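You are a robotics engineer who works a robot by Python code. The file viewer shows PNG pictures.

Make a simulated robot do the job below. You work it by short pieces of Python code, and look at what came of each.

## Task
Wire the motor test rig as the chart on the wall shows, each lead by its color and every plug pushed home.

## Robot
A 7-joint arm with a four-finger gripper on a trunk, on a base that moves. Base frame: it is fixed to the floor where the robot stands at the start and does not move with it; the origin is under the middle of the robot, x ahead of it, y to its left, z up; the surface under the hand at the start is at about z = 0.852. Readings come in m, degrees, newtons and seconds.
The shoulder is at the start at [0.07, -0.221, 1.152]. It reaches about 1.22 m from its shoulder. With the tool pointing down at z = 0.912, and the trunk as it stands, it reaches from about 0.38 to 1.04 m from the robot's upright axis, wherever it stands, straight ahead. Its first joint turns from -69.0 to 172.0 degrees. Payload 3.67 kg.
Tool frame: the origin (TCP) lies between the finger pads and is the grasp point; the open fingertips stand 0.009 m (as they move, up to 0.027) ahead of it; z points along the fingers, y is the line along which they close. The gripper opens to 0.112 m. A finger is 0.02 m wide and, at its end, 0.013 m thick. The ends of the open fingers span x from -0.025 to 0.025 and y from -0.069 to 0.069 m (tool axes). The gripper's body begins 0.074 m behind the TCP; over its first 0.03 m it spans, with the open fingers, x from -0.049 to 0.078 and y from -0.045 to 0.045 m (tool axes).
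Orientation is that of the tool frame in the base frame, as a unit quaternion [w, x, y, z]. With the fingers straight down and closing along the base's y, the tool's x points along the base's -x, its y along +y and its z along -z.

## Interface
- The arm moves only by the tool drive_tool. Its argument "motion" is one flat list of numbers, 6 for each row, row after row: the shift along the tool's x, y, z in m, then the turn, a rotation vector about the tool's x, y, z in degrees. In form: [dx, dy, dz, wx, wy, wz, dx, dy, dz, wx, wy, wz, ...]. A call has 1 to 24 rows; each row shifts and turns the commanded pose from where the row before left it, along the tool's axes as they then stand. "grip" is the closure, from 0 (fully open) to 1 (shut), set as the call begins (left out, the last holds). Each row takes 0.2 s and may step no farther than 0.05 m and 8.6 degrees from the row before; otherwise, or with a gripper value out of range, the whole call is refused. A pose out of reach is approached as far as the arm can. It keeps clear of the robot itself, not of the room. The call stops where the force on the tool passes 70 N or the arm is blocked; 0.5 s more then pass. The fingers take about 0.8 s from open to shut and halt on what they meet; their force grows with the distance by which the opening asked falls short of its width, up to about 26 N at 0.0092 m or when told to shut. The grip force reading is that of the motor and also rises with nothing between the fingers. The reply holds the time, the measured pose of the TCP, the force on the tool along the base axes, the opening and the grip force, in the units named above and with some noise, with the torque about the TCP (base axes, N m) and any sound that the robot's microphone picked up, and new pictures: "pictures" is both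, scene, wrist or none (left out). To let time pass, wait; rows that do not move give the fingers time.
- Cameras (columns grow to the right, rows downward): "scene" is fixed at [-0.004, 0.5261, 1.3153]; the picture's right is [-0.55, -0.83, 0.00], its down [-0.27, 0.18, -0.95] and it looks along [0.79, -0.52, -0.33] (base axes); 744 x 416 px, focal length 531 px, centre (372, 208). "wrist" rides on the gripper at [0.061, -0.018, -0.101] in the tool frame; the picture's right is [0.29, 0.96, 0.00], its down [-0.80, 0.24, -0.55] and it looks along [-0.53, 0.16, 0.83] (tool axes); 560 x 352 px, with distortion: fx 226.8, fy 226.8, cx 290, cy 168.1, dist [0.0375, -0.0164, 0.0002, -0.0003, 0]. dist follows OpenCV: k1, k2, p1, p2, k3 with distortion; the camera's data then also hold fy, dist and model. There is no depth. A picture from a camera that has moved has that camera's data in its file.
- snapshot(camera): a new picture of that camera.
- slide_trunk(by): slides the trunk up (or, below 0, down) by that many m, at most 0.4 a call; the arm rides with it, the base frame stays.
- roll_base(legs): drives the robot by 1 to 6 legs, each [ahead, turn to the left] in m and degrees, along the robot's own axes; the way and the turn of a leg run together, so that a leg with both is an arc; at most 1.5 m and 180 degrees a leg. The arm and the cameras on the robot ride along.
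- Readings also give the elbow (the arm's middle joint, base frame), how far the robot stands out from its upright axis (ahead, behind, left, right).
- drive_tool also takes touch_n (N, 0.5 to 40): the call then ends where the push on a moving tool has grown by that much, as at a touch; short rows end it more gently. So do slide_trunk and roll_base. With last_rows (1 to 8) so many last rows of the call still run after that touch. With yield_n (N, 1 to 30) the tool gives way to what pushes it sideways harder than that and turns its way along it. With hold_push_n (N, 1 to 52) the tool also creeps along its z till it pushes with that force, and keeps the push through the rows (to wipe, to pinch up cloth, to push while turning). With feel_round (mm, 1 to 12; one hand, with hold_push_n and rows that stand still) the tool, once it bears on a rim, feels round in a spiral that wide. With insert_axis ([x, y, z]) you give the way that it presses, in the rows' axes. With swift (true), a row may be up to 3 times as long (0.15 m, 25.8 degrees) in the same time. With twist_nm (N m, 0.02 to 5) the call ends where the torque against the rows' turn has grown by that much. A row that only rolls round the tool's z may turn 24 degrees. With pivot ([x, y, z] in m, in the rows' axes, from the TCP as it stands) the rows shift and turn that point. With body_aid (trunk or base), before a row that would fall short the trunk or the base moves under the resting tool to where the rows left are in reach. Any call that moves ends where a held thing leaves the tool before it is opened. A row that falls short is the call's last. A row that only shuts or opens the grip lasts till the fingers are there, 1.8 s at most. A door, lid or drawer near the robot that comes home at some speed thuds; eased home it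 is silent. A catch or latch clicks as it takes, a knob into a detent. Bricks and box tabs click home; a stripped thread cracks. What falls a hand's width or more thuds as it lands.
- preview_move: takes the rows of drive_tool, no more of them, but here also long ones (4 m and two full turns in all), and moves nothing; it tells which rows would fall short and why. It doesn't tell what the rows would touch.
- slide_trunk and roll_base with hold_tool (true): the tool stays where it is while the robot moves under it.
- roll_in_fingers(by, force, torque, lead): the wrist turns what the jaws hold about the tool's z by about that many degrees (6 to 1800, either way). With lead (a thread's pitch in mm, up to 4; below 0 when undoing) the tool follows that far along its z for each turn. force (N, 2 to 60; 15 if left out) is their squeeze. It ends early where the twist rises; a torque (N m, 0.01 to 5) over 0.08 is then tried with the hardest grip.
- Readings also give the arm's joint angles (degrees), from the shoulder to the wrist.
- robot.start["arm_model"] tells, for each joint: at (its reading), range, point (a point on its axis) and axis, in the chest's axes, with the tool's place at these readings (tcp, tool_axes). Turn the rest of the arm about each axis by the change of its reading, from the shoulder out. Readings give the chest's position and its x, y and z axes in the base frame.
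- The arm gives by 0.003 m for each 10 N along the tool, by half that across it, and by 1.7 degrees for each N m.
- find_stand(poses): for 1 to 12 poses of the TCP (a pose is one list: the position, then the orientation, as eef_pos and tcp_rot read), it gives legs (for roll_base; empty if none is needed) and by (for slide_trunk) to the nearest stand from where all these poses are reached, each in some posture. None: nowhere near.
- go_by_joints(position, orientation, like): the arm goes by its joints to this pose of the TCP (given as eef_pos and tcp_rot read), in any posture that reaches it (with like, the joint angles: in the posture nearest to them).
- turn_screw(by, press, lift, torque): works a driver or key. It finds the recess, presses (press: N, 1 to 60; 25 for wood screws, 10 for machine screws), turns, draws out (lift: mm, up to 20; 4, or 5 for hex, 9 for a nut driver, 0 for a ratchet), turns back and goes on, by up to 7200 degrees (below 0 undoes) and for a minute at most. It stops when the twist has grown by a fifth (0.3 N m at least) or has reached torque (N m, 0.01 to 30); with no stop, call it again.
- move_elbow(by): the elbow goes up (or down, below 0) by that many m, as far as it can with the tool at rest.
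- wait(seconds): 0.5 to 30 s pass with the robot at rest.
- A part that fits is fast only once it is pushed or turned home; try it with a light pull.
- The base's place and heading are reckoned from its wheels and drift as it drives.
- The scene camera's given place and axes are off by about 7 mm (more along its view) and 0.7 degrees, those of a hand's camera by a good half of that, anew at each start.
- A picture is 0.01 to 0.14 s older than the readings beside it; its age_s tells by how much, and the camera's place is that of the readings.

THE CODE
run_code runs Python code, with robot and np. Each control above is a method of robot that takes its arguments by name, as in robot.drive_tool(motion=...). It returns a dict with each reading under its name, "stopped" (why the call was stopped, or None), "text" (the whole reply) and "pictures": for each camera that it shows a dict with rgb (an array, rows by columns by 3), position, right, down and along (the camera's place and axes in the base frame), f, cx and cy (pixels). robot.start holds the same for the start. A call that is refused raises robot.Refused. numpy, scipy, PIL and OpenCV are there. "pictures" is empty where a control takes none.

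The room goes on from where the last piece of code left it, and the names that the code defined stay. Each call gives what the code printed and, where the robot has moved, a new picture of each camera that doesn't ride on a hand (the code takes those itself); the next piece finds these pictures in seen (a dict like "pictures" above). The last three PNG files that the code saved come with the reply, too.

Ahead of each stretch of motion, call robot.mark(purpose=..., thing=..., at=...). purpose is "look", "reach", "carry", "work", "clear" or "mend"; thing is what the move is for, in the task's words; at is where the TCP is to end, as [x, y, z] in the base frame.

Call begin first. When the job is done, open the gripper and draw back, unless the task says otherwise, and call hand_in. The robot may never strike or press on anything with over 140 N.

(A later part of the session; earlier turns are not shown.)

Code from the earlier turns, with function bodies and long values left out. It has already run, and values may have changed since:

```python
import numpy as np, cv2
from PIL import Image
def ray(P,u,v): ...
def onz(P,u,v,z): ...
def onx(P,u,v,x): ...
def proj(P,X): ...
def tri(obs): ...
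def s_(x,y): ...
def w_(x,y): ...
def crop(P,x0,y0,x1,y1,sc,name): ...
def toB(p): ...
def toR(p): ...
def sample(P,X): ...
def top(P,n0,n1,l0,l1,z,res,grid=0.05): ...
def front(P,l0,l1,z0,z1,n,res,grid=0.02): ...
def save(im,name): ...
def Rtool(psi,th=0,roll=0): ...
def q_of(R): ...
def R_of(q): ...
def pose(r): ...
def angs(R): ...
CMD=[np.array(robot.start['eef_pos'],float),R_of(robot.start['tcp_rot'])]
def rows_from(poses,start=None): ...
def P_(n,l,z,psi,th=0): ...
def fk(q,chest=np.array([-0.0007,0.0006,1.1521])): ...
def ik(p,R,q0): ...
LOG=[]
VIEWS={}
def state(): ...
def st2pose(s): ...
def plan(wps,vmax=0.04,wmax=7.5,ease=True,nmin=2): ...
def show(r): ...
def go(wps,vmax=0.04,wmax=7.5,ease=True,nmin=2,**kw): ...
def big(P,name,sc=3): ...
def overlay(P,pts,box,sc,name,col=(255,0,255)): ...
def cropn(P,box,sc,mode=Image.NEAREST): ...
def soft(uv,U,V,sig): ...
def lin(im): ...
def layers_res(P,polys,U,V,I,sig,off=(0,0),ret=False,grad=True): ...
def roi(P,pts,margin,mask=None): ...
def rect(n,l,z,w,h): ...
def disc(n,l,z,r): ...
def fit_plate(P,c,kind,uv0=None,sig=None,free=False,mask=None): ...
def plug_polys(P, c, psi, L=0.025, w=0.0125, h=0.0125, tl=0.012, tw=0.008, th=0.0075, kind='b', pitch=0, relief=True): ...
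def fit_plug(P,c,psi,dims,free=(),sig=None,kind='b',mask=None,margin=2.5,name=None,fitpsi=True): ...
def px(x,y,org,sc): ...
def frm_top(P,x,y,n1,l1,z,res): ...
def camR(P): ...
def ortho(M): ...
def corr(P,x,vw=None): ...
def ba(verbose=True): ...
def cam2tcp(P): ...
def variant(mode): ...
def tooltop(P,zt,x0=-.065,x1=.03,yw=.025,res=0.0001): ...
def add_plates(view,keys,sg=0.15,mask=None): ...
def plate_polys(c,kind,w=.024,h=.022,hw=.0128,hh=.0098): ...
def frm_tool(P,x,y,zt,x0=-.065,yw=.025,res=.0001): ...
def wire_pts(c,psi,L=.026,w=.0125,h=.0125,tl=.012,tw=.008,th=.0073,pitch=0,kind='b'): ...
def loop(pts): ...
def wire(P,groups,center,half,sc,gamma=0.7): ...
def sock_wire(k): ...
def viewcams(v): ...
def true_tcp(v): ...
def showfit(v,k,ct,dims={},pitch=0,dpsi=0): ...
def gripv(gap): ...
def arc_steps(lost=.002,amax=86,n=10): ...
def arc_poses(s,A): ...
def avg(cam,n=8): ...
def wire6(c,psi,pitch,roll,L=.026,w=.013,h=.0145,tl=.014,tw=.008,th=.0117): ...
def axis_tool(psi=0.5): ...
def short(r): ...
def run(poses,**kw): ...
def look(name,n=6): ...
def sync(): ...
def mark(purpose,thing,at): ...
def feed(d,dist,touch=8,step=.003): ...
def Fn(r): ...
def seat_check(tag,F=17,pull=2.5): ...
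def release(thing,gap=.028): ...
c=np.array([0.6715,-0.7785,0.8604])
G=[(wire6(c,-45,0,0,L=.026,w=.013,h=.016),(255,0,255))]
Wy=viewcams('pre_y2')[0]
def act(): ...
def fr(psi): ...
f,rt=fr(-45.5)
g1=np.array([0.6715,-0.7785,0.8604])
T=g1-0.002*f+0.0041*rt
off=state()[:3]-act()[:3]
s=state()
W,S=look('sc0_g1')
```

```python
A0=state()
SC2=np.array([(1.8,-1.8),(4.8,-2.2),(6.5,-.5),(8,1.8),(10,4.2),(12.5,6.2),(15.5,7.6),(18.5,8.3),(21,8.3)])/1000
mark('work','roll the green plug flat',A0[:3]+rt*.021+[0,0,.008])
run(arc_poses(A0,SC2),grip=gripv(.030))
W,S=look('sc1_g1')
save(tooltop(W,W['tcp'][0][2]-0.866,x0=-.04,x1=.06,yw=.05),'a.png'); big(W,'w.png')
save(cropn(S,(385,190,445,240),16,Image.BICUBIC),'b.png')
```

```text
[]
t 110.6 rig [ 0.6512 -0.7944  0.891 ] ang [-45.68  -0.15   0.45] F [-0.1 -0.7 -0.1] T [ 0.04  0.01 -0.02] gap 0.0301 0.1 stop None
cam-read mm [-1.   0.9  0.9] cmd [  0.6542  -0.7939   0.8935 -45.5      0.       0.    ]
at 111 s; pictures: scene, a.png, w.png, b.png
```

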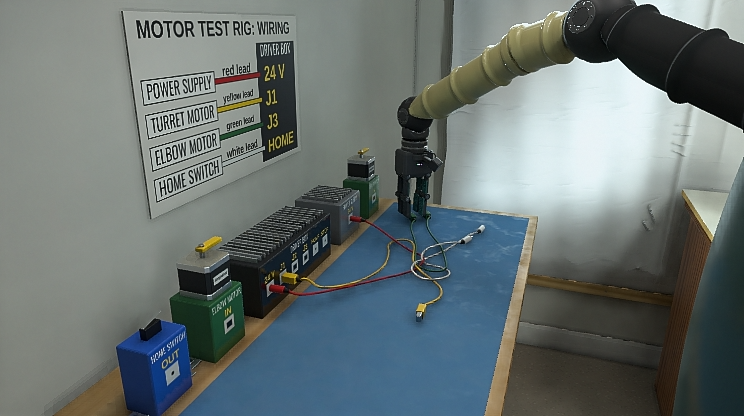

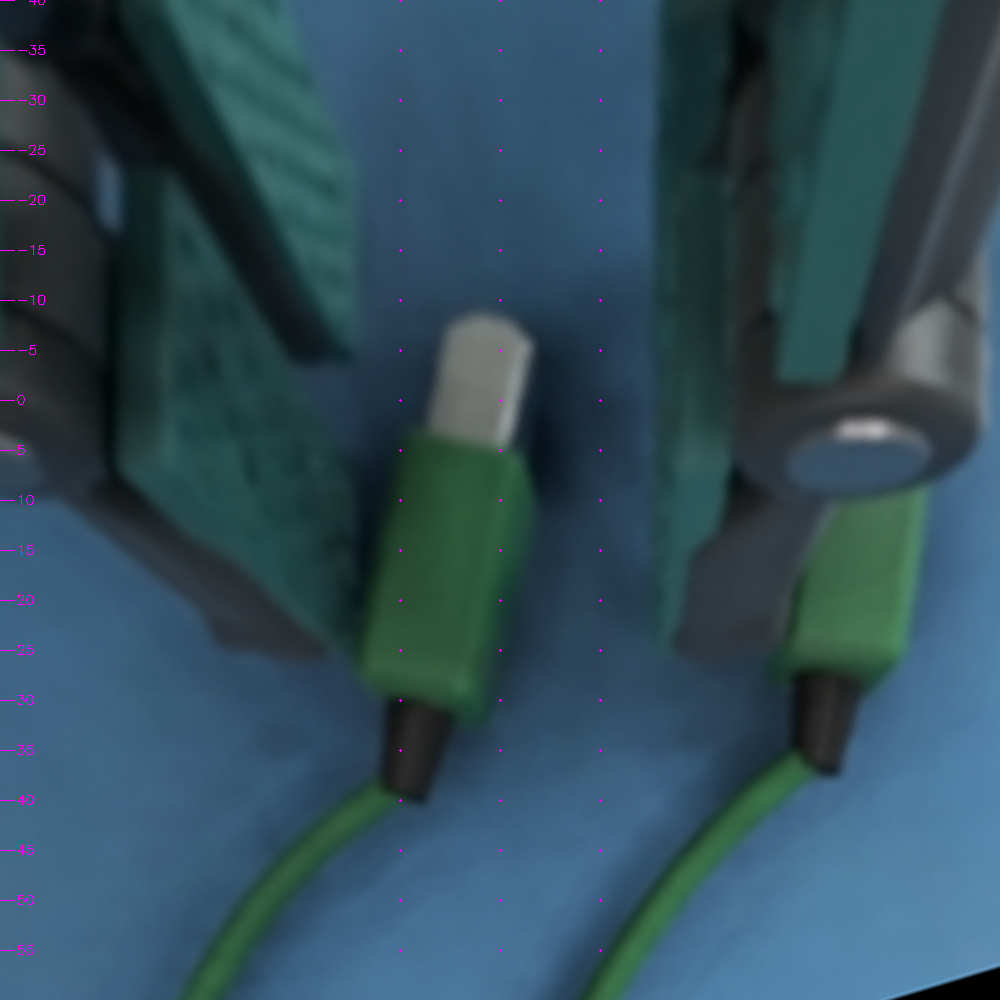

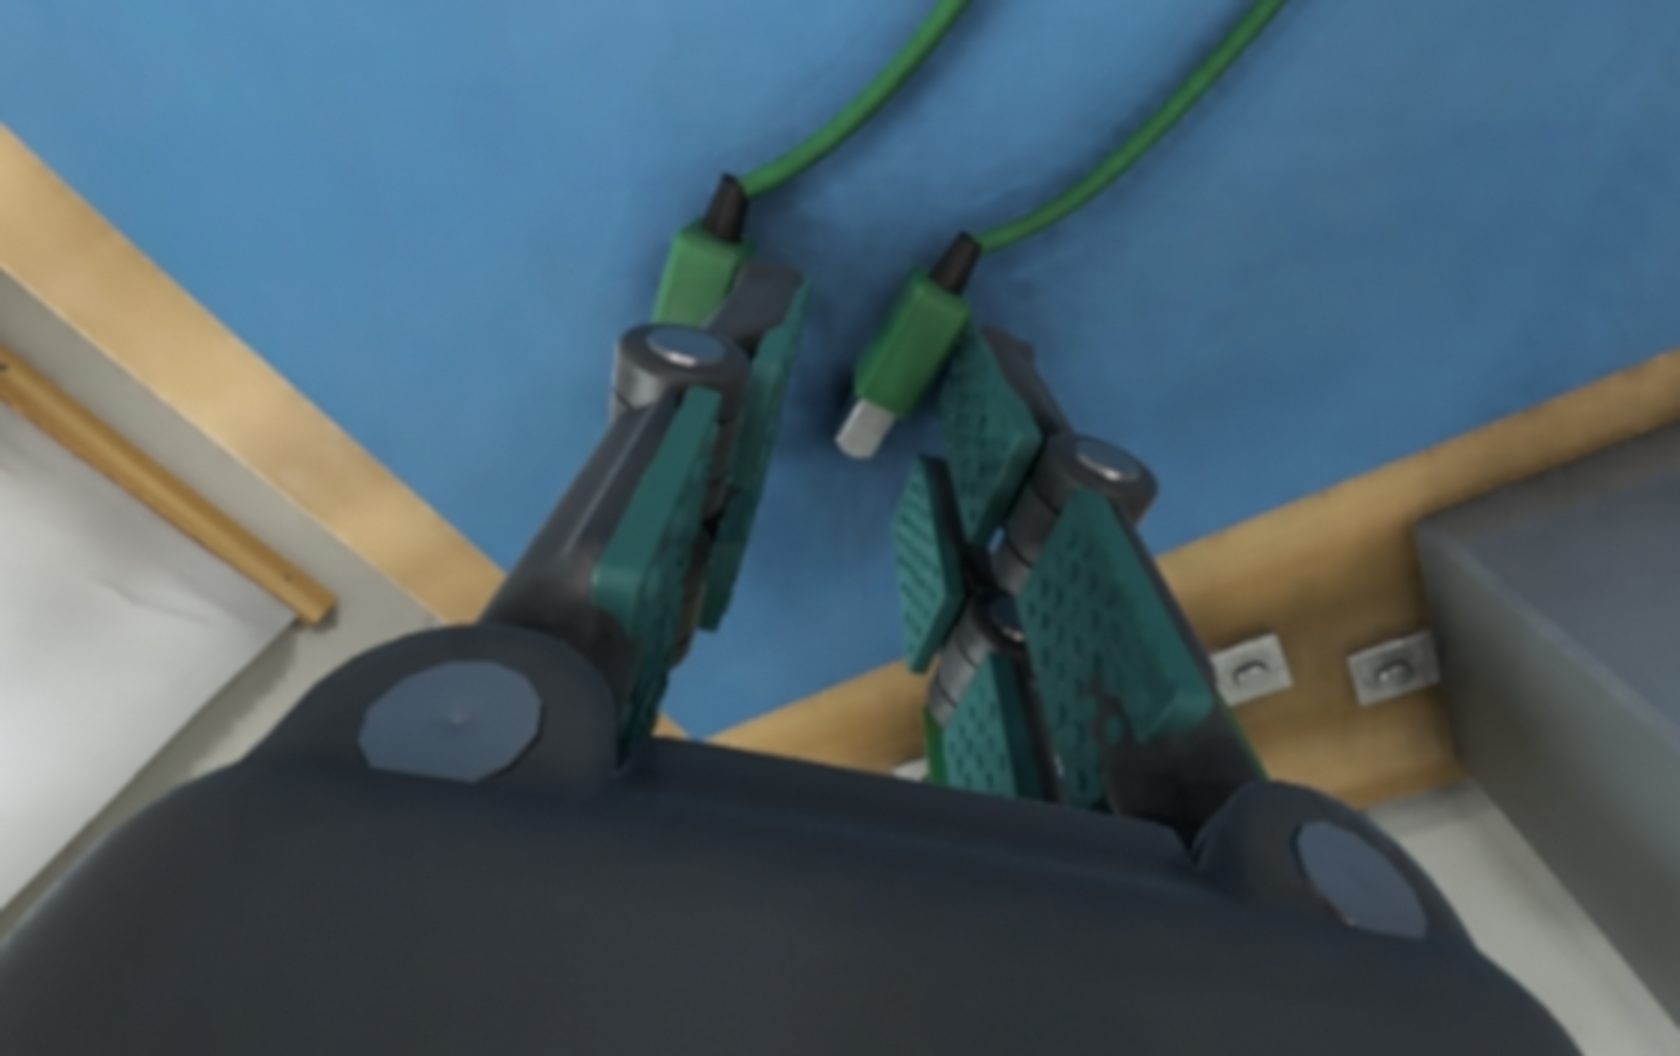

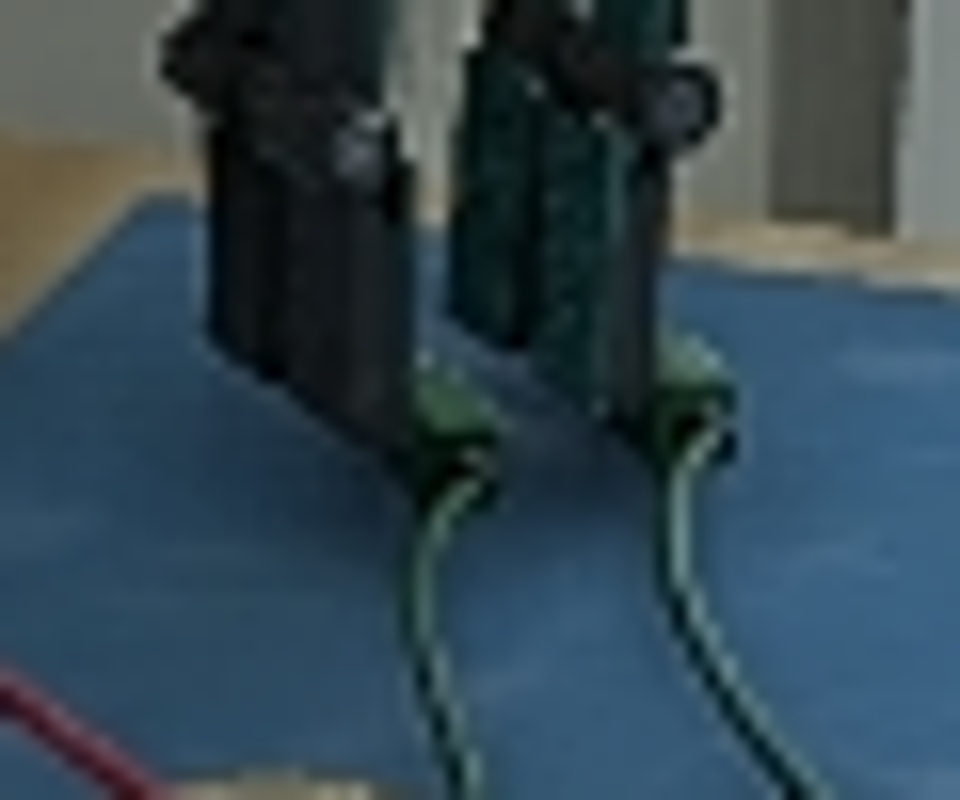

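```python
Sx=avg('scene',12)
save(np.hstack([cropn(Sx,(262,255,352,305),11,Image.BICUBIC),cropn(Sx,(340,200,410,250),11,Image.BICUBIC)]),'a.png')
ims=[]
for v in ['down_y2','over_y2','rolled_y2','over2','half_y2','half2_y2','over3','half3_y2','over4','half4','sc0','sc1']:
    im=cropn(VIEWS[v][0],(215,60,355,200),3,Image.BICUBIC).copy(); cv2.putText(im,v,(5,20),0,.7,(255,0,255),2); ims.append(im)
    p,R=VIEWS[v][0]['tcp']; print(v,toR(p).round(4),np.round(angs(R),1))
save(np.vstack([np.hstack(ims[i:i+4]) for i in (0,4,8)]),'b.png')
```

```text
down_y2 [ 0.6665 -0.3009  0.8826] [0.5 0.  0. ]
over_y2 [ 0.6665 -0.2903  0.8977] [0.5 0.  0. ]
rolled_y2 [ 0.6677 -0.3097  0.8812] [0.5 0.  0. ]
over2 [ 0.6663 -0.2894  0.895 ] [0.5 0.  0. ]
half_y2 [ 0.6671 -0.3008  0.8934] [0.5 0.1 0.1]
half2_y2 [ 0.6659 -0.3086  0.8916] [-0.  -0.4 -0.1]
over3 [ 0.6647 -0.2895  0.8956] [ 3.1  0.2 -0.1]
half3_y2 [ 0.6677 -0.3038  0.8881] [ 3.1  0.1 -0.3]
over4 [ 0.6721 -0.318   0.8939] [6.8 0.1 0.2]
half4 [ 0.6725 -0.3308  0.8847] [6.8 0.1 0.2]
sc0 [ 0.6704 -0.3075  0.8823] [ 6.8 -0.5  0.2]
sc1 [ 0.6739 -0.3277  0.8905] [ 6.8 -0.5  0.2]
at 111 s; pictures: a.png, b.png
```

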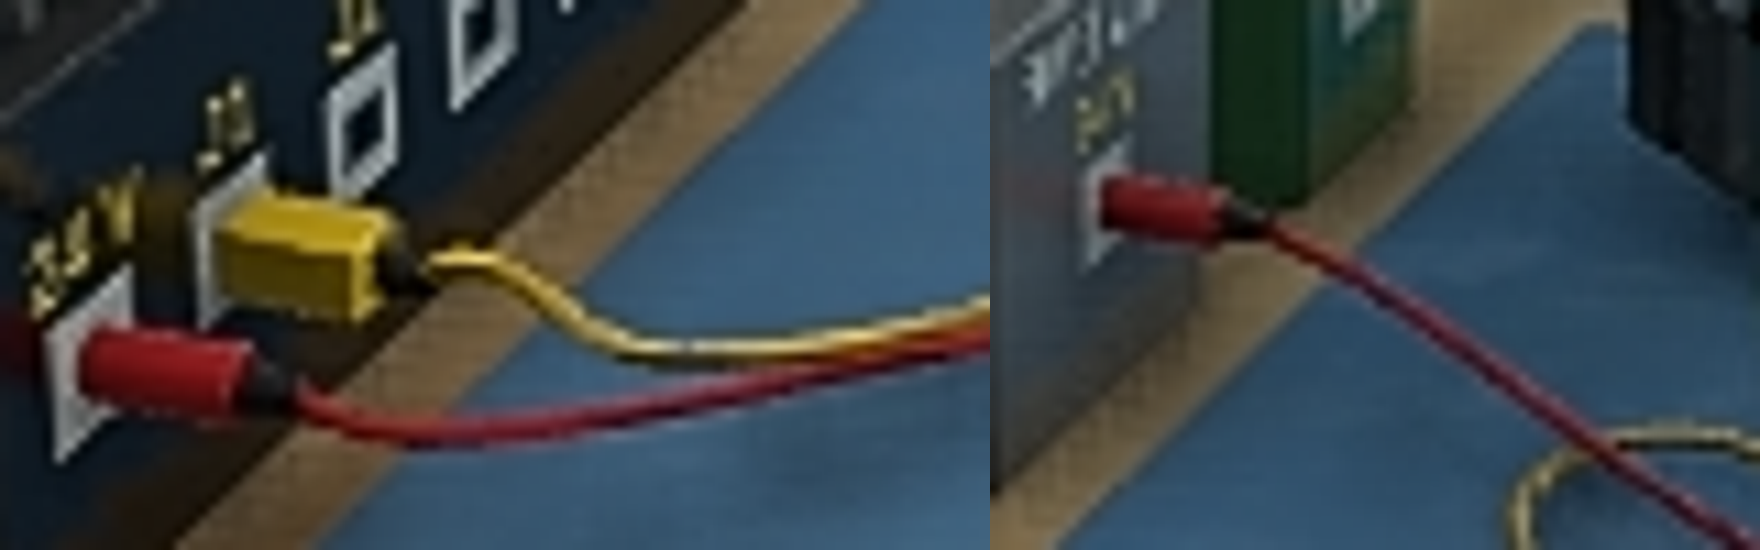

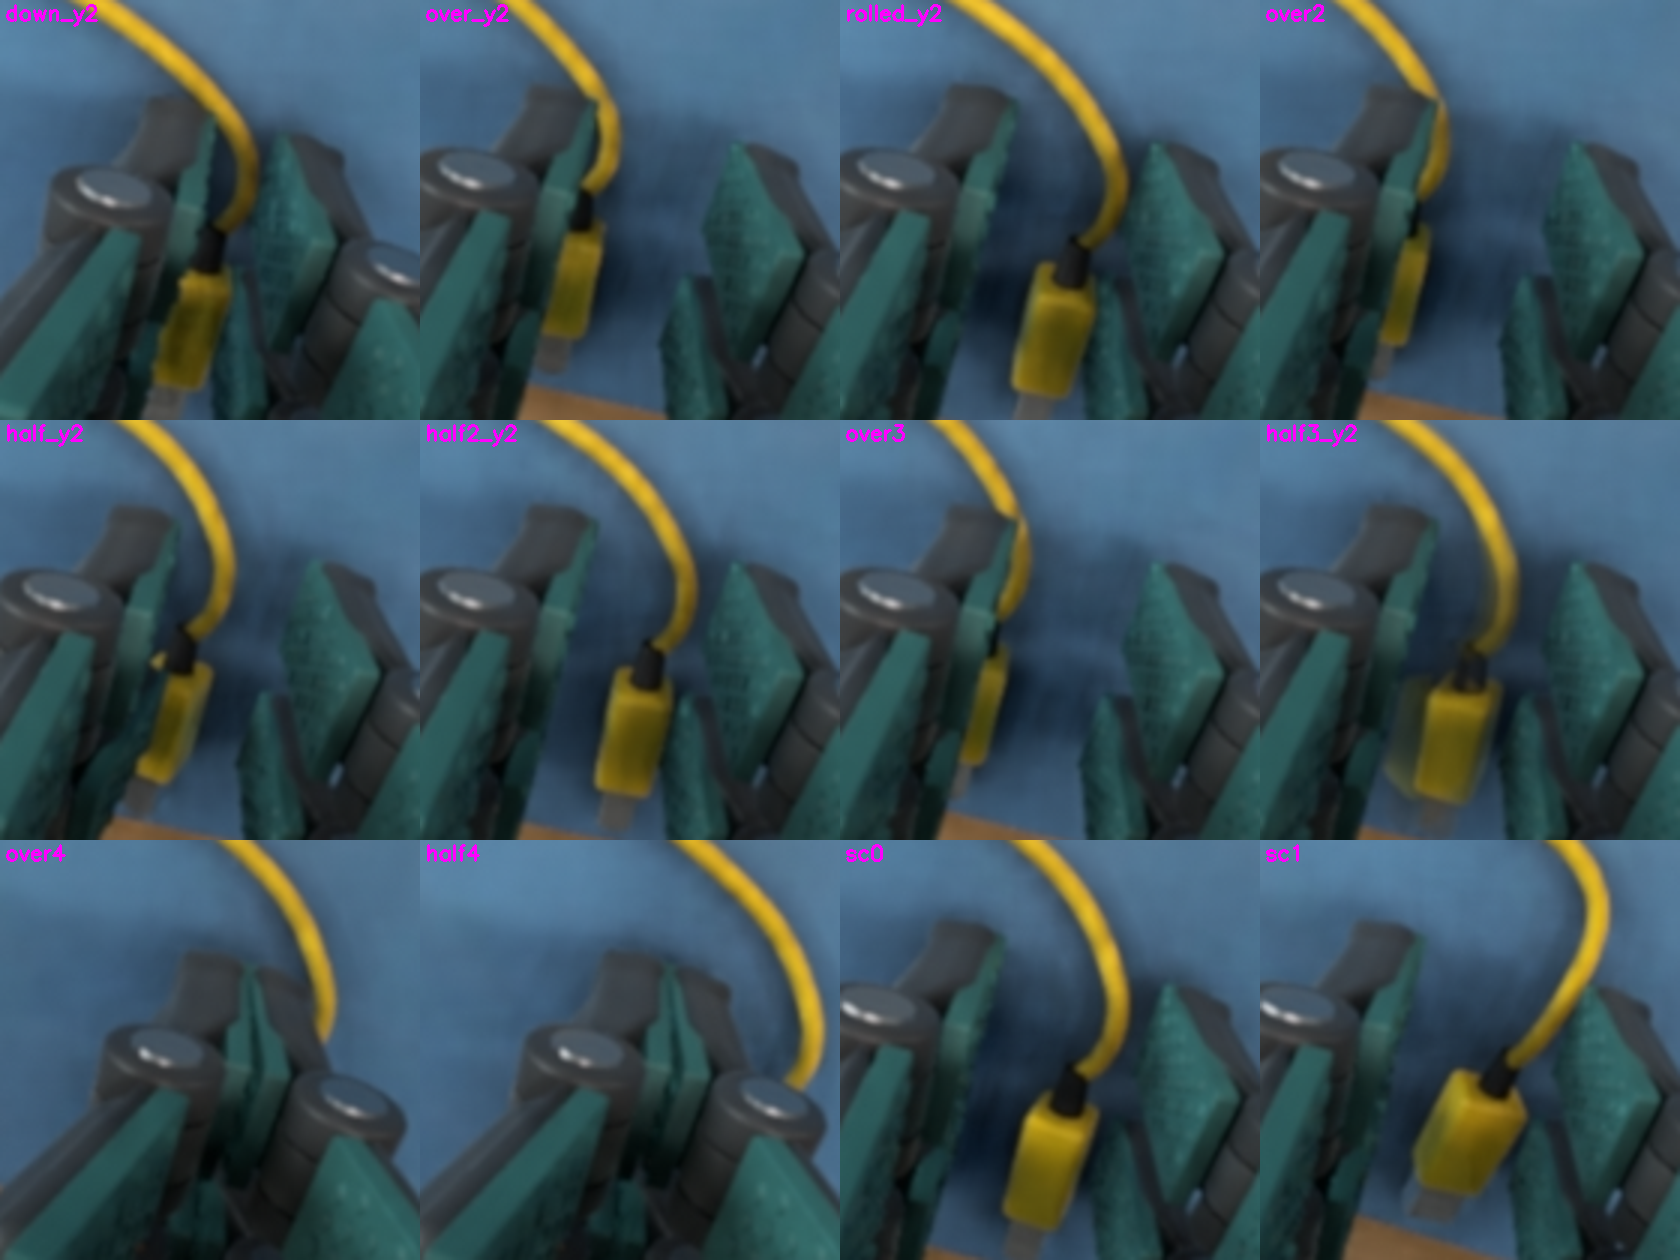

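```python
W,S=viewcams('sc1_g1')
p,R=W['tcp']; ct=np.array([0.0045,0.0030,p[2]-0.8604]); c=toR(p+R@ct); print(c)
G=[(wire6(c,-55,0,0,L=.026,w=.0128,h=.0158),(255,0,255))]
save(wire(W,G,c-0.01*fr(-55)[0],45,10),'a.png')
def tip_pose(T,psi,roll,gap,x0=-.015,side=-1):
    R=Rtool(psi,0,roll); return toB(T)-R@np.array([x0,side*gap/2,0.0267]),R
def tip_of(p,R,gap,x0=-.015,side=-1): return toR(p+R@np.array([x0,side*gap/2,0.0267]))
```

```text
[ 0.6503 -0.7888  0.8604]
crop origin 254 71 scale 10
at 111 s; pictures: a.png
```

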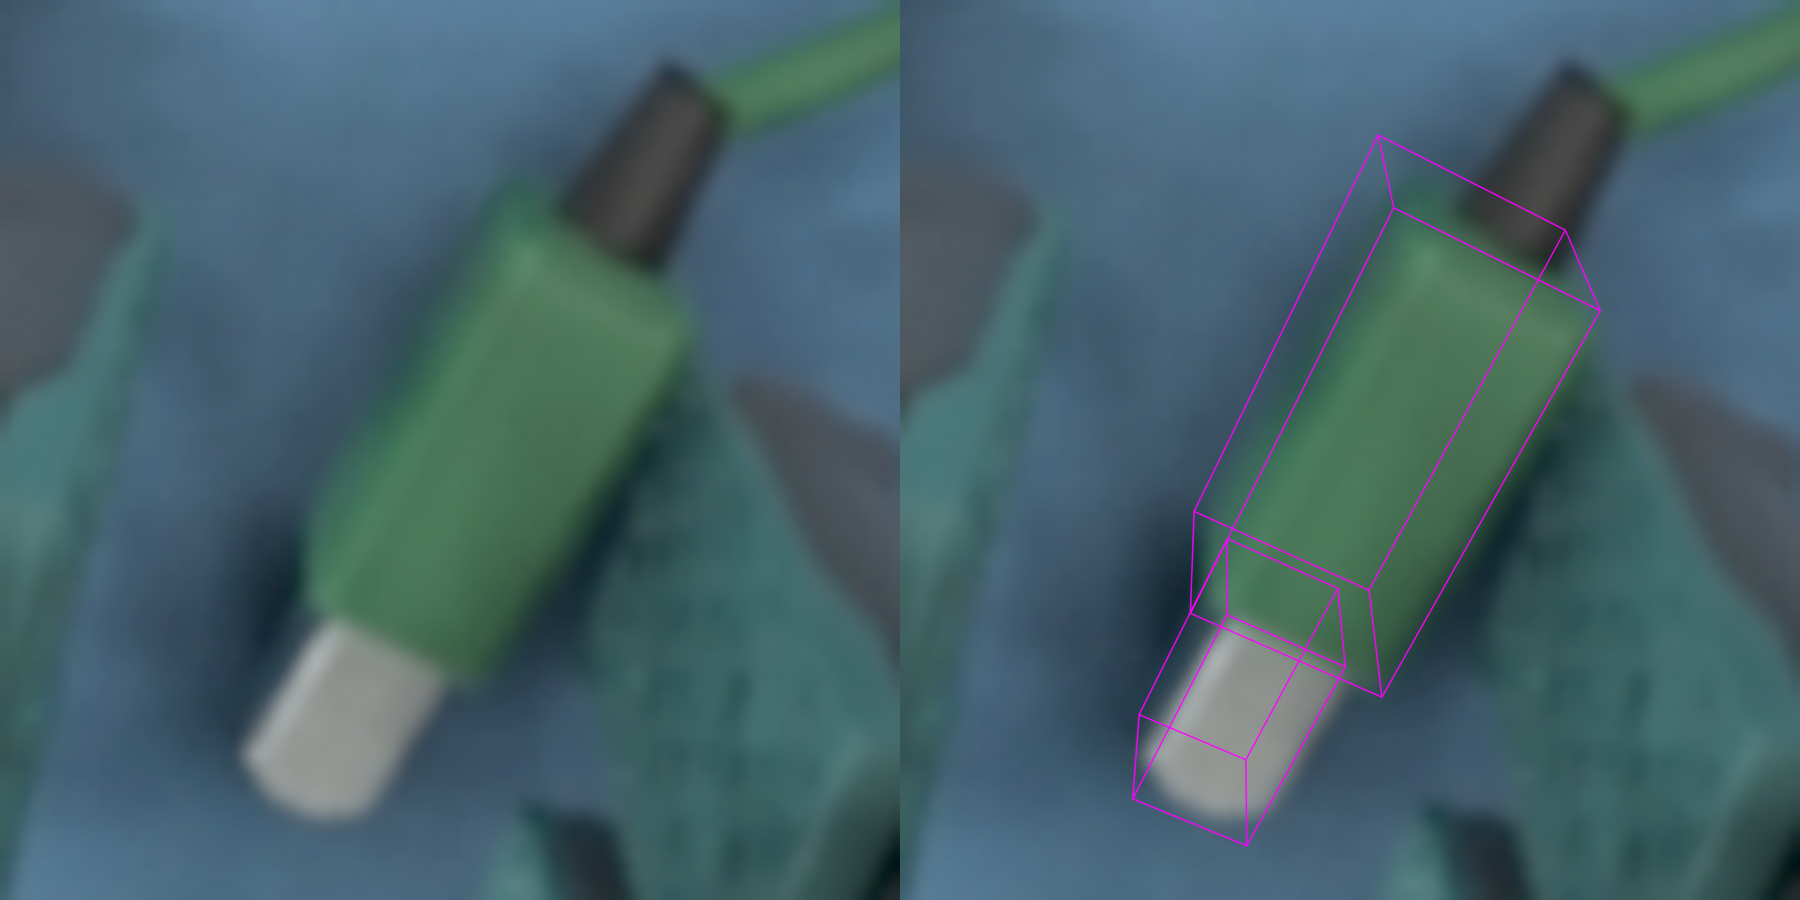

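```python
PSI=-56; f,rt=fr(PSI); GAP=0.0195
T0=np.array([0.6503,-0.7888,0])-0.016*f+0.0005*rt; T0[2]=0.8715
off=np.array([0.003,0.0005,0.002])
pT,RT=tip_pose(T0+off,PSI,-8,GAP); sT=np.r_[toR(pT),PSI,0,-8]; print(sT)
mark('mend','roll the green plug flat',sT[:3])
s=state()
run([st2pose(s+[0,0,.006,0,0,0]),st2pose(s*.85+sT*.15+[0,0,.009,0,0,0])])
go([s*.4+sT*.6+[0,0,.005,0,0,0],sT],vmax=0.014,grip=gripv(GAP))
W,S=look('po0_g1')
p,R=W['tcp']; print('tip',tip_of(p,R,GAP),'want',T0)
G=[(wire6(np.array([0.6506,-0.7885,0.8604]),-56,0,0,L=.026,w=.0128,h=.0158),(255,0,255))]
def finger_wire(p,R,gap):
    E=[]
    for sd in(-1,1):
        for xa,xb in((-.025,-.005),(.005,.025)):
            q=[p+R@np.array([x,sd*gap/2,z]) for x,z in((xa,.0267),(xb,.0267),(xb,.0167),(xa,.0167))]
            E+=[(q[0],q[1]),(q[1],q[2]),(q[3],q[0])]
    return E
G.append((finger_wire(p,R,W['gap']),(255,255,0)))
save(wire(W,G,T0,45,10),'a.png'); save(wire(S,G,T0,18,24),'b.png')
```

```text
[  0.6466  -0.7554   0.8986 -56.       0.      -8.    ]
[]
t 111.6 rig [ 0.6501 -0.79    0.9019] ang [-47.29   0.07  -0.8 ] F [-0.4 -0.1  0.9] T [0.01 0.02 0.  ] gap 0.0301 0.0 stop None
[]
t 112.9 rig [ 0.6414 -0.7554  0.8962] ang [-56.11  -0.05  -7.92] F [-0.1  0.1  0. ] T [0.03 0.02 0.06] gap 0.0191 0.1 stop None
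cam-read mm [ 0.3 -0.2  1.7] cmd [  0.6466  -0.7554   0.8986 -56.       0.      -8.    ]
tip [ 0.6387 -0.7753  0.8711] want [ 0.6409 -0.7758  0.8715]
crop origin 221 112 scale 10
crop origin 395 194 scale 24
at 113 s; pictures: scene, a.png, b.png
```

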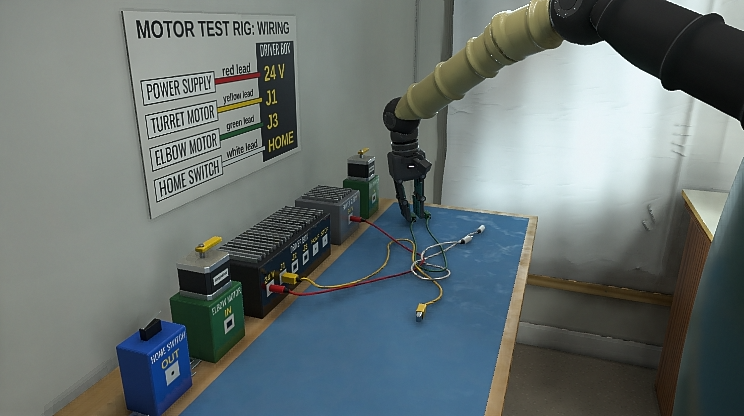

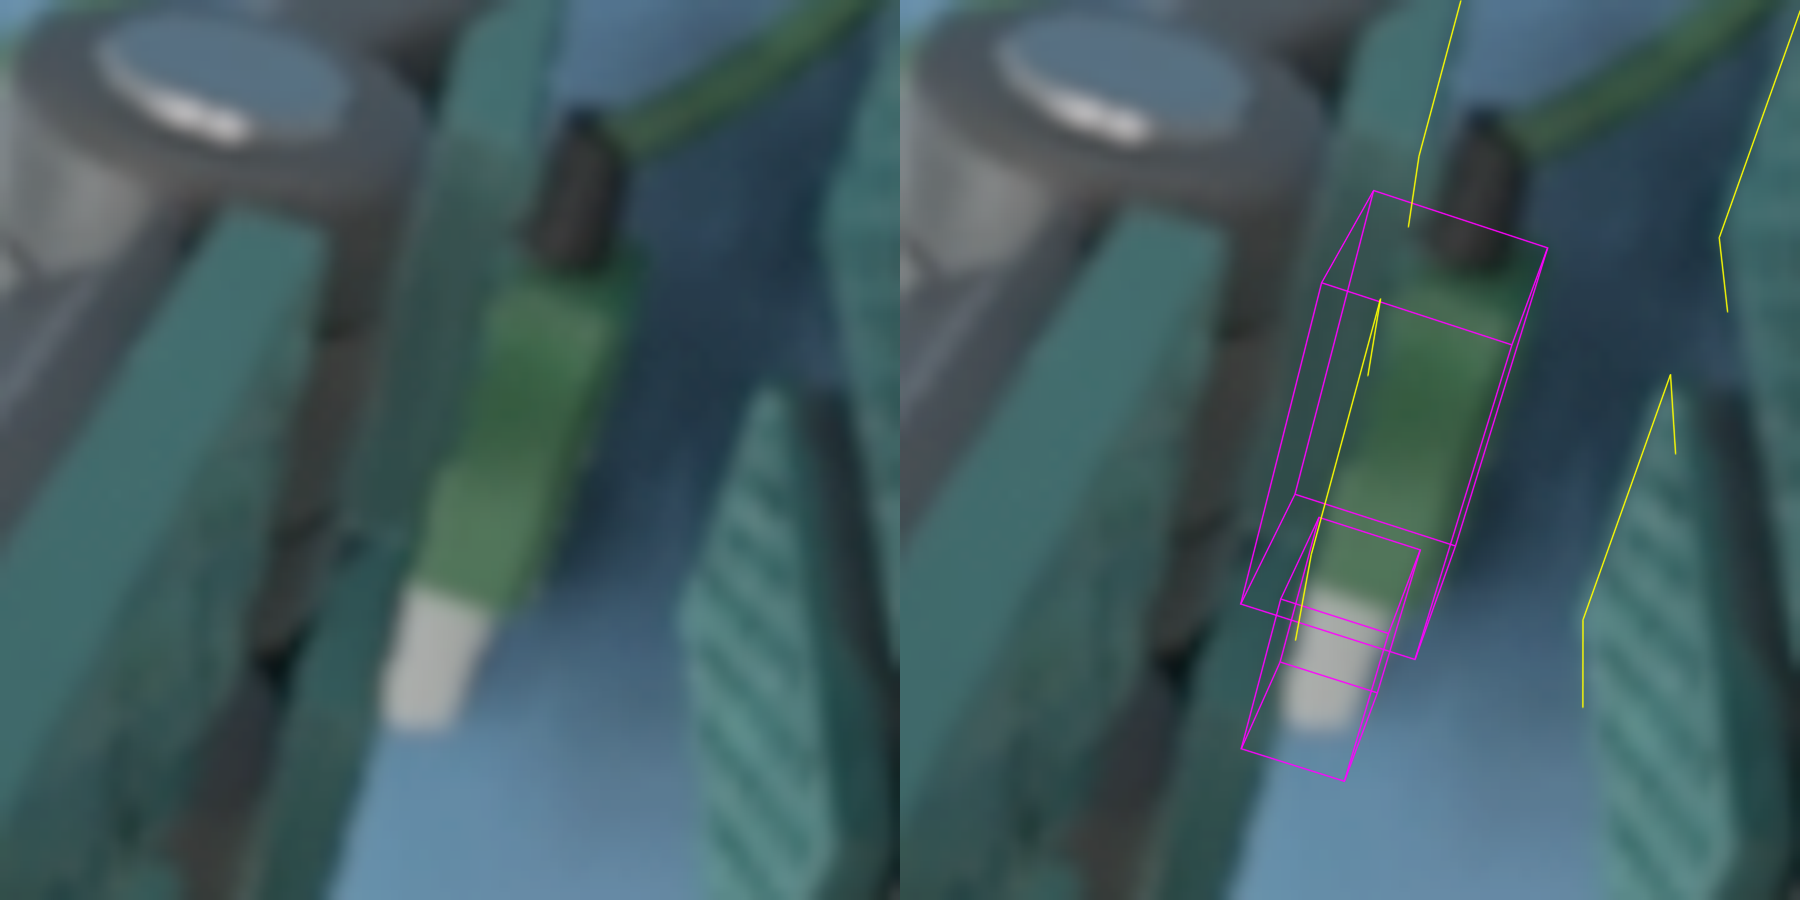

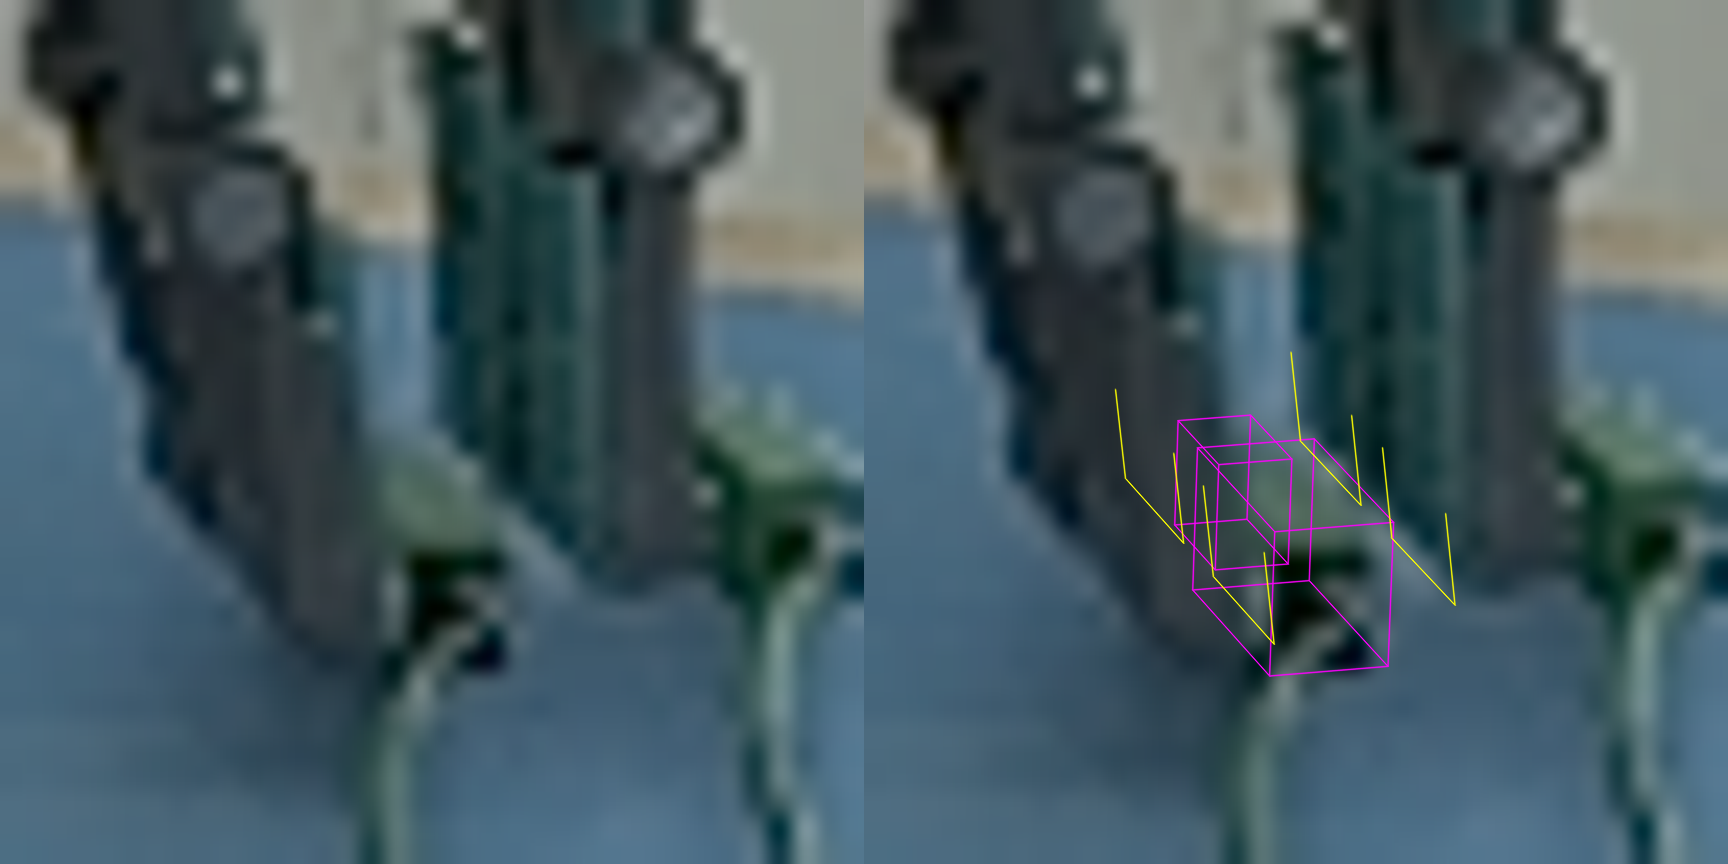

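```python
s=state(); d=-0.001*rt-0.001*f
r=run([st2pose(s+np.r_[d*k+[0,0,-z],0,0,0]) for k,z in ((1,.0015),(1,.003),(1,.004),(1,.005),(1,.006),(1,.007))],touch_n=2.5)
print(r['text'][:600])
W,S=look('po1_g1')
p,R=W['tcp']; print('tip',tip_of(p,R,GAP))
G=[(wire6(np.array([0.6506,-0.7885,0.8604])-0.002*f,-56,0,0,L=.026,w=.0128,h=.0158),(255,0,255)),(finger_wire(p,R,W['gap']),(255,255,0))]
save(wire(W,G,T0,45,10),'a.png')
```

```text
["stopped in row 5: the force on the tool changed by as much as was asked; the commanded pose now lies on the row's line, as far along as the tool got"]
t 114.3 rig [ 0.6417 -0.7544  0.893 ] ang [-56.11  -0.05  -7.92] F [-0.3  1.1  0.6] T [-0.01  0.01  0.04] gap 0.0188 0.2 stop stopped in row 5: the force on the tool changed by as much as was asked; the commanded pose now lies on the row's line, as far along as the tool got
time_s: 114.3
eef_pos: [0.9659, -0.2188, 0.893]
tcp_rot: [-0.012, 0.167, 0.984, -0.068]
ft_force: [-0.9, 0.7, 0.6]
wrist_torque: [-0.01, 0.0, 0.04]
finger_gap: 0.0188
grasp_force: 0.2
joint angles: [115.4, 1.9, 7.9, 58.7, -17.5, -61.0, 30.2]
elbow: [0.5538, -0.2328, 1.3442]
joints allow a turn about the tool's z of: [170.0, -220.0]
trunk travel left (down, up): [-0.599, 0.241]
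robot x, y, heading: [-0.0024, -0.0016, 0.2]
stands out: [1.036, 0.28, 0.3, 0.3]
chest position: [-0.0005, -0.0, 1.1516]
chest axes: [[1.0, 0.0, -0.0002], [0.0, 1.0, 0.0002], [0.0002, -0.0002, 1.0]]
stopped in row 5: the
cam-read mm [-0.5  1.3  0.1] cmd [  0.6417  -0.7544   0.893  -56.1108  -0.0517  -7.9151]
tip [ 0.639  -0.7742  0.8679]
crop origin 218 115 scale 10
at 114 s; pictures: scene, a.png
```

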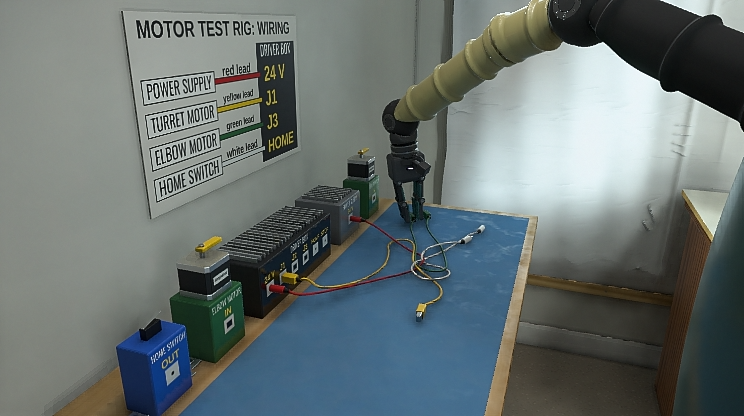

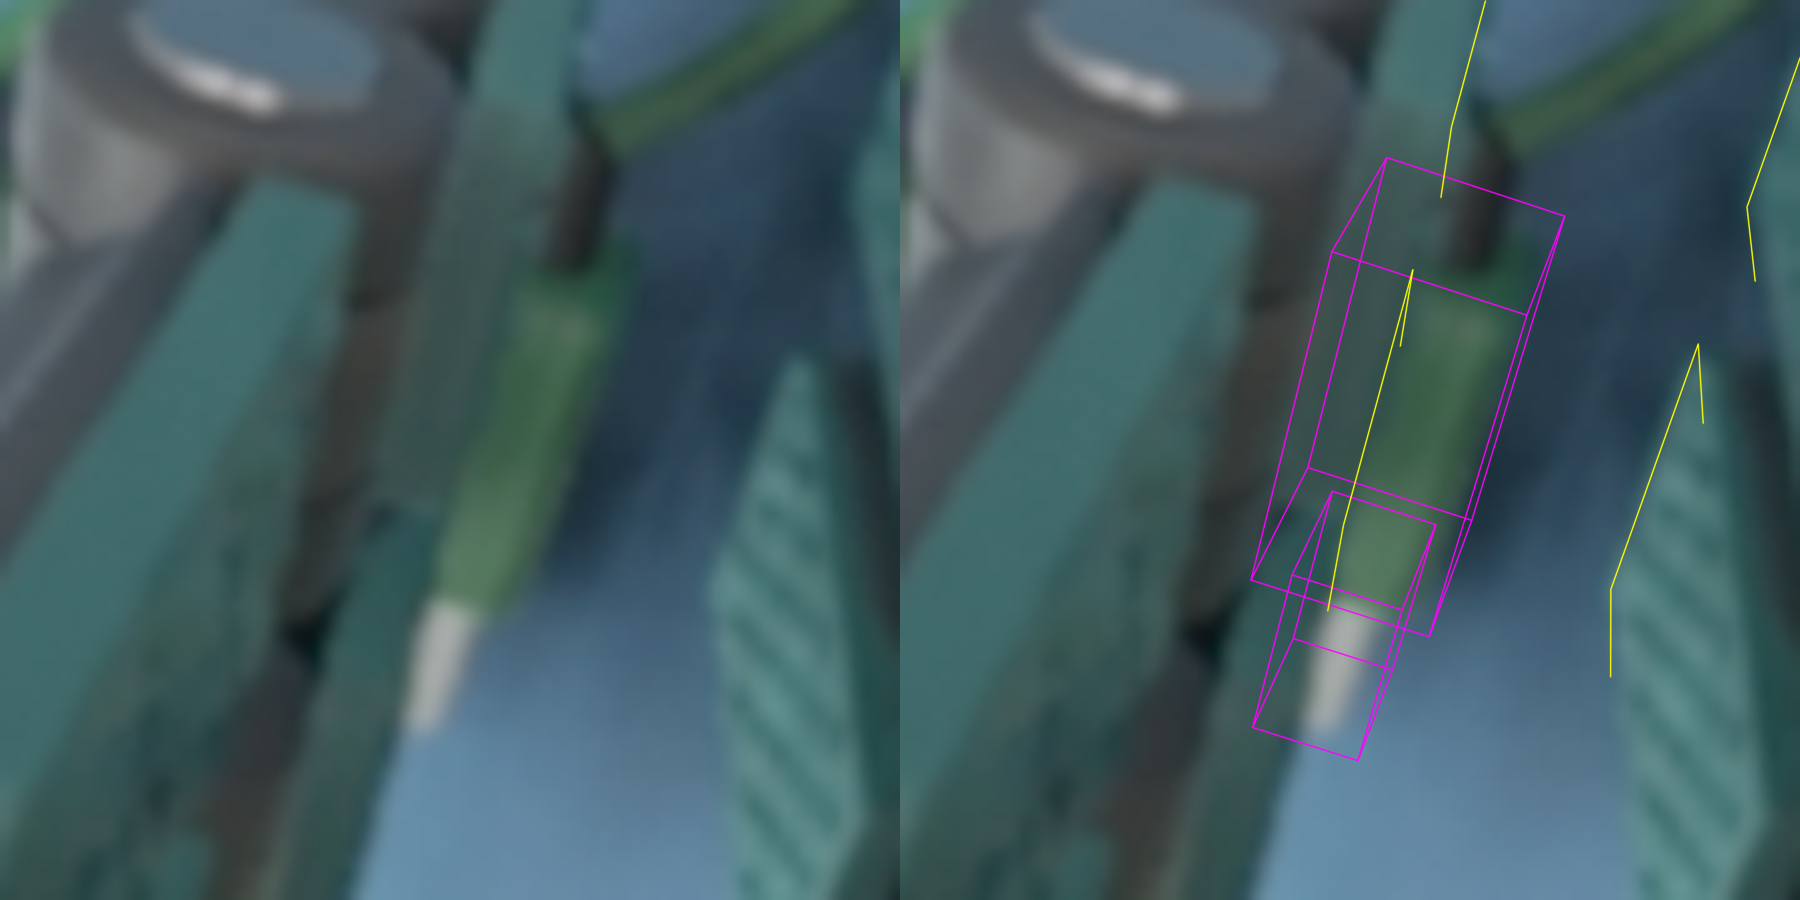

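```python
sync(); C0=tip_of(CMD[0],CMD[1],GAP)
def po(d,roll): return tip_pose(C0+rt*d[0]/1000+[0,0,d[1]/1000],PSI,roll,GAP)
mark('work','roll the green plug flat',state()[:3]+rt*.019+[0,0,-.011])
r=run([po(d,-8) for d in [(0,-1.4),(3.7,-.6),(7,-.4),(10.3,-.9)]])
W,S=look('po2_g1',3)
p,R=W['tcp']; print('tip',tip_of(p,R,GAP),(tip_of(p,R,GAP)-C0)@rt)
save(wire(W,[(finger_wire(p,R,W['gap']),(255,255,0))],T0,50,9),'a.png'); save(cropn(S,(392,192,440,232),20,Image.BICUBIC),'b.png')
```

```text
[]
t 115.6 rig [ 0.637  -0.7597  0.8936] ang [-56.12   0.06  -7.9 ] F [-0.9  0.5  2.9] T [-0.05 -0.   -0.04] gap 0.0192 0.4 stop None
cam-read mm [-2.4  1.8 -0.4] cmd [  0.6331  -0.7601   0.8921 -56.       0.      -8.    ]
tip [ 0.6344 -0.7796  0.8685] 0.006860815059431429
crop origin 224 111 scale 9
at 116 s; pictures: scene, a.png, b.png
```

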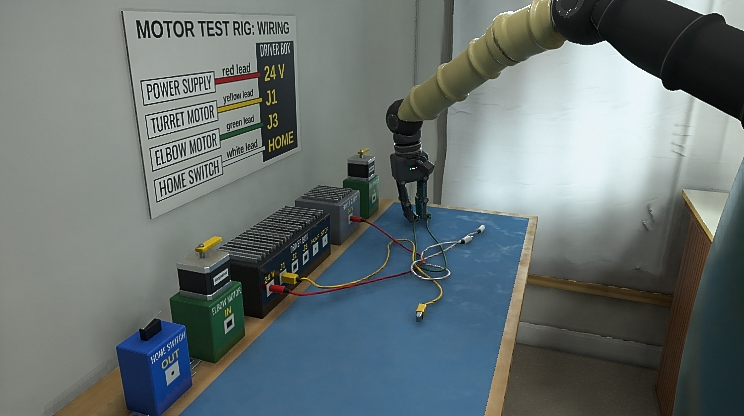

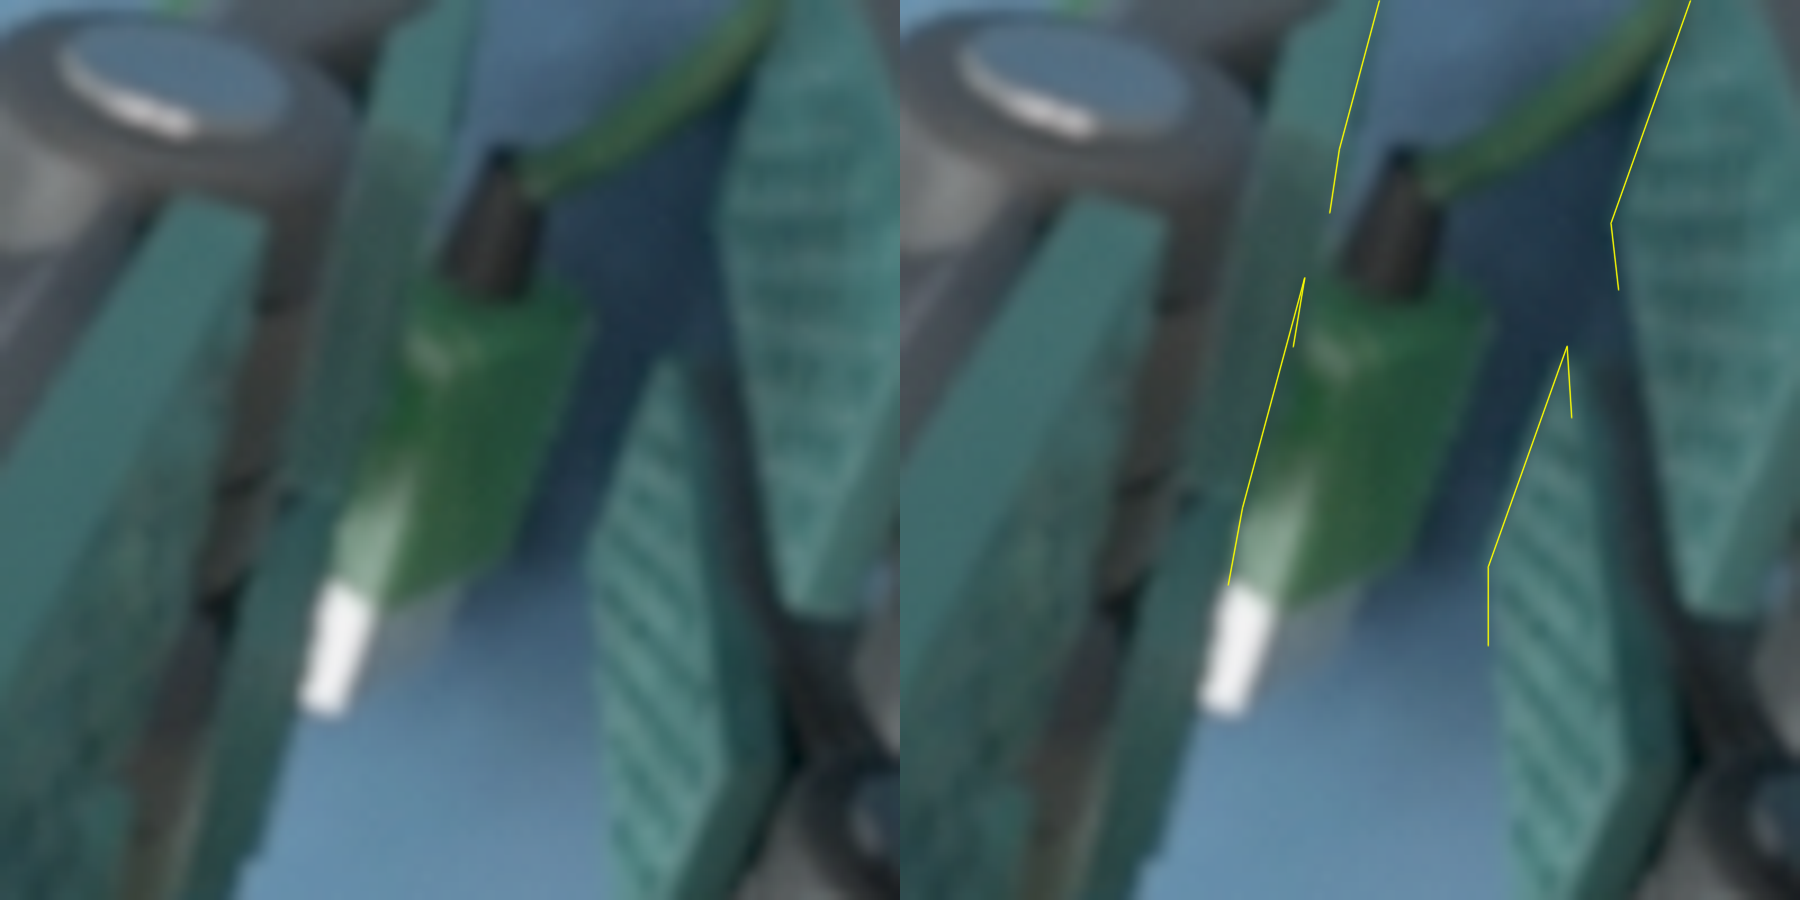

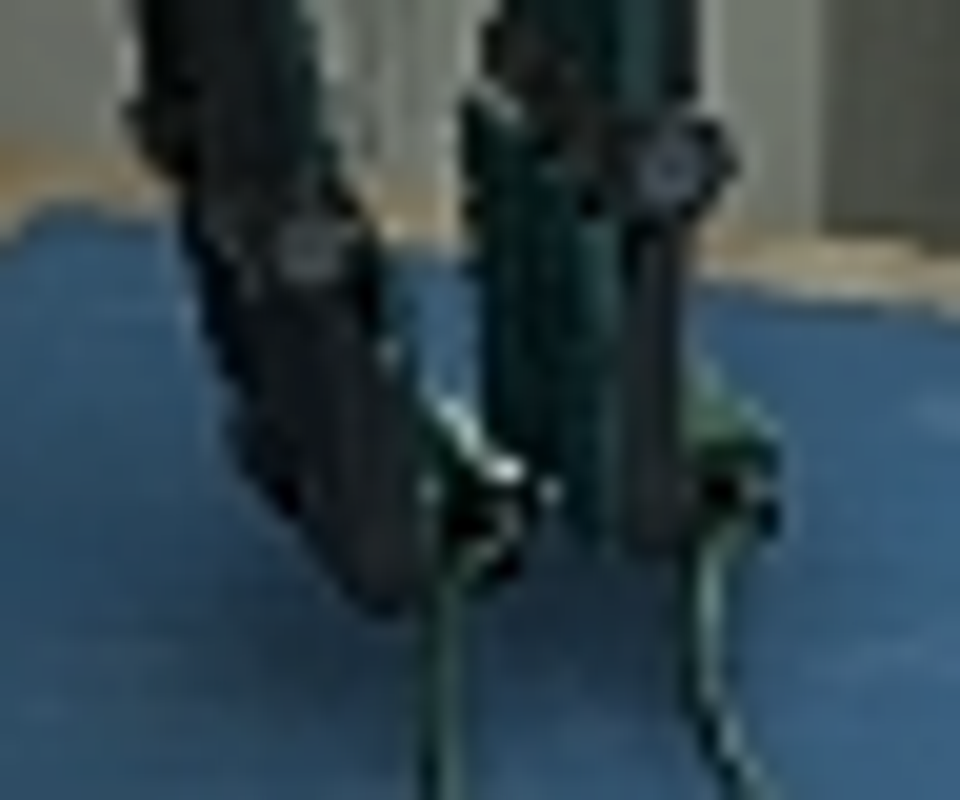

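```python
r=run([po(d,ro) for d,ro in [((13.5,-2.2),-8),((16.2,-4.4),-8),((18.3,-7),-7),((19.8,-9.4),-5),((20.6,-11.2),-2),((20.6,-12),0)]])
Wq=robot.snapshot(camera='wrist')
ok=abs(r['ft_force'][2])<4
print(ok)
if ok:
    mark('reach','green plug',state()[:3])
    r=run([tuple(CMD)],grip=1.0)
W,S=look('grip_g1',4)
print(type(Wq),list(Wq.keys())[:30])
p,R=W['tcp']
save(wire(W,[(finger_wire(p,R,W['gap']),(255,255,0))],tip_of(p,R,0),50,9),'a.png'); save(cropn(S,(392,192,440,232),20,Image.BICUBIC),'b.png')
```

```text
[]
t 117.9 rig [ 0.6233 -0.7694  0.8831] ang [-56.19   0.11   0.02] F [0.4 1.  1.5] T [ 0.02  0.02 -0.03] gap 0.0192 0.2 stop None
True
['mean force: [-0.49, 0.53, 0.82]']
t 119.0 rig [ 0.6219 -0.7701  0.8836] ang [-56.19  -0.17   0.32] F [0.9 2.3 1.6] T [ 0.04  0.01 -0.04] gap 0.0164 25.6 stop None
cam-read mm [1.  1.4 0.2] cmd [  0.6216  -0.7679   0.8826 -56.       0.       0.    ]
<class 'dict'> ['stopped', 'text', 'taken', 'pictures']
crop origin 229 108 scale 9
at 119 s; pictures: scene, a.png, b.png
```

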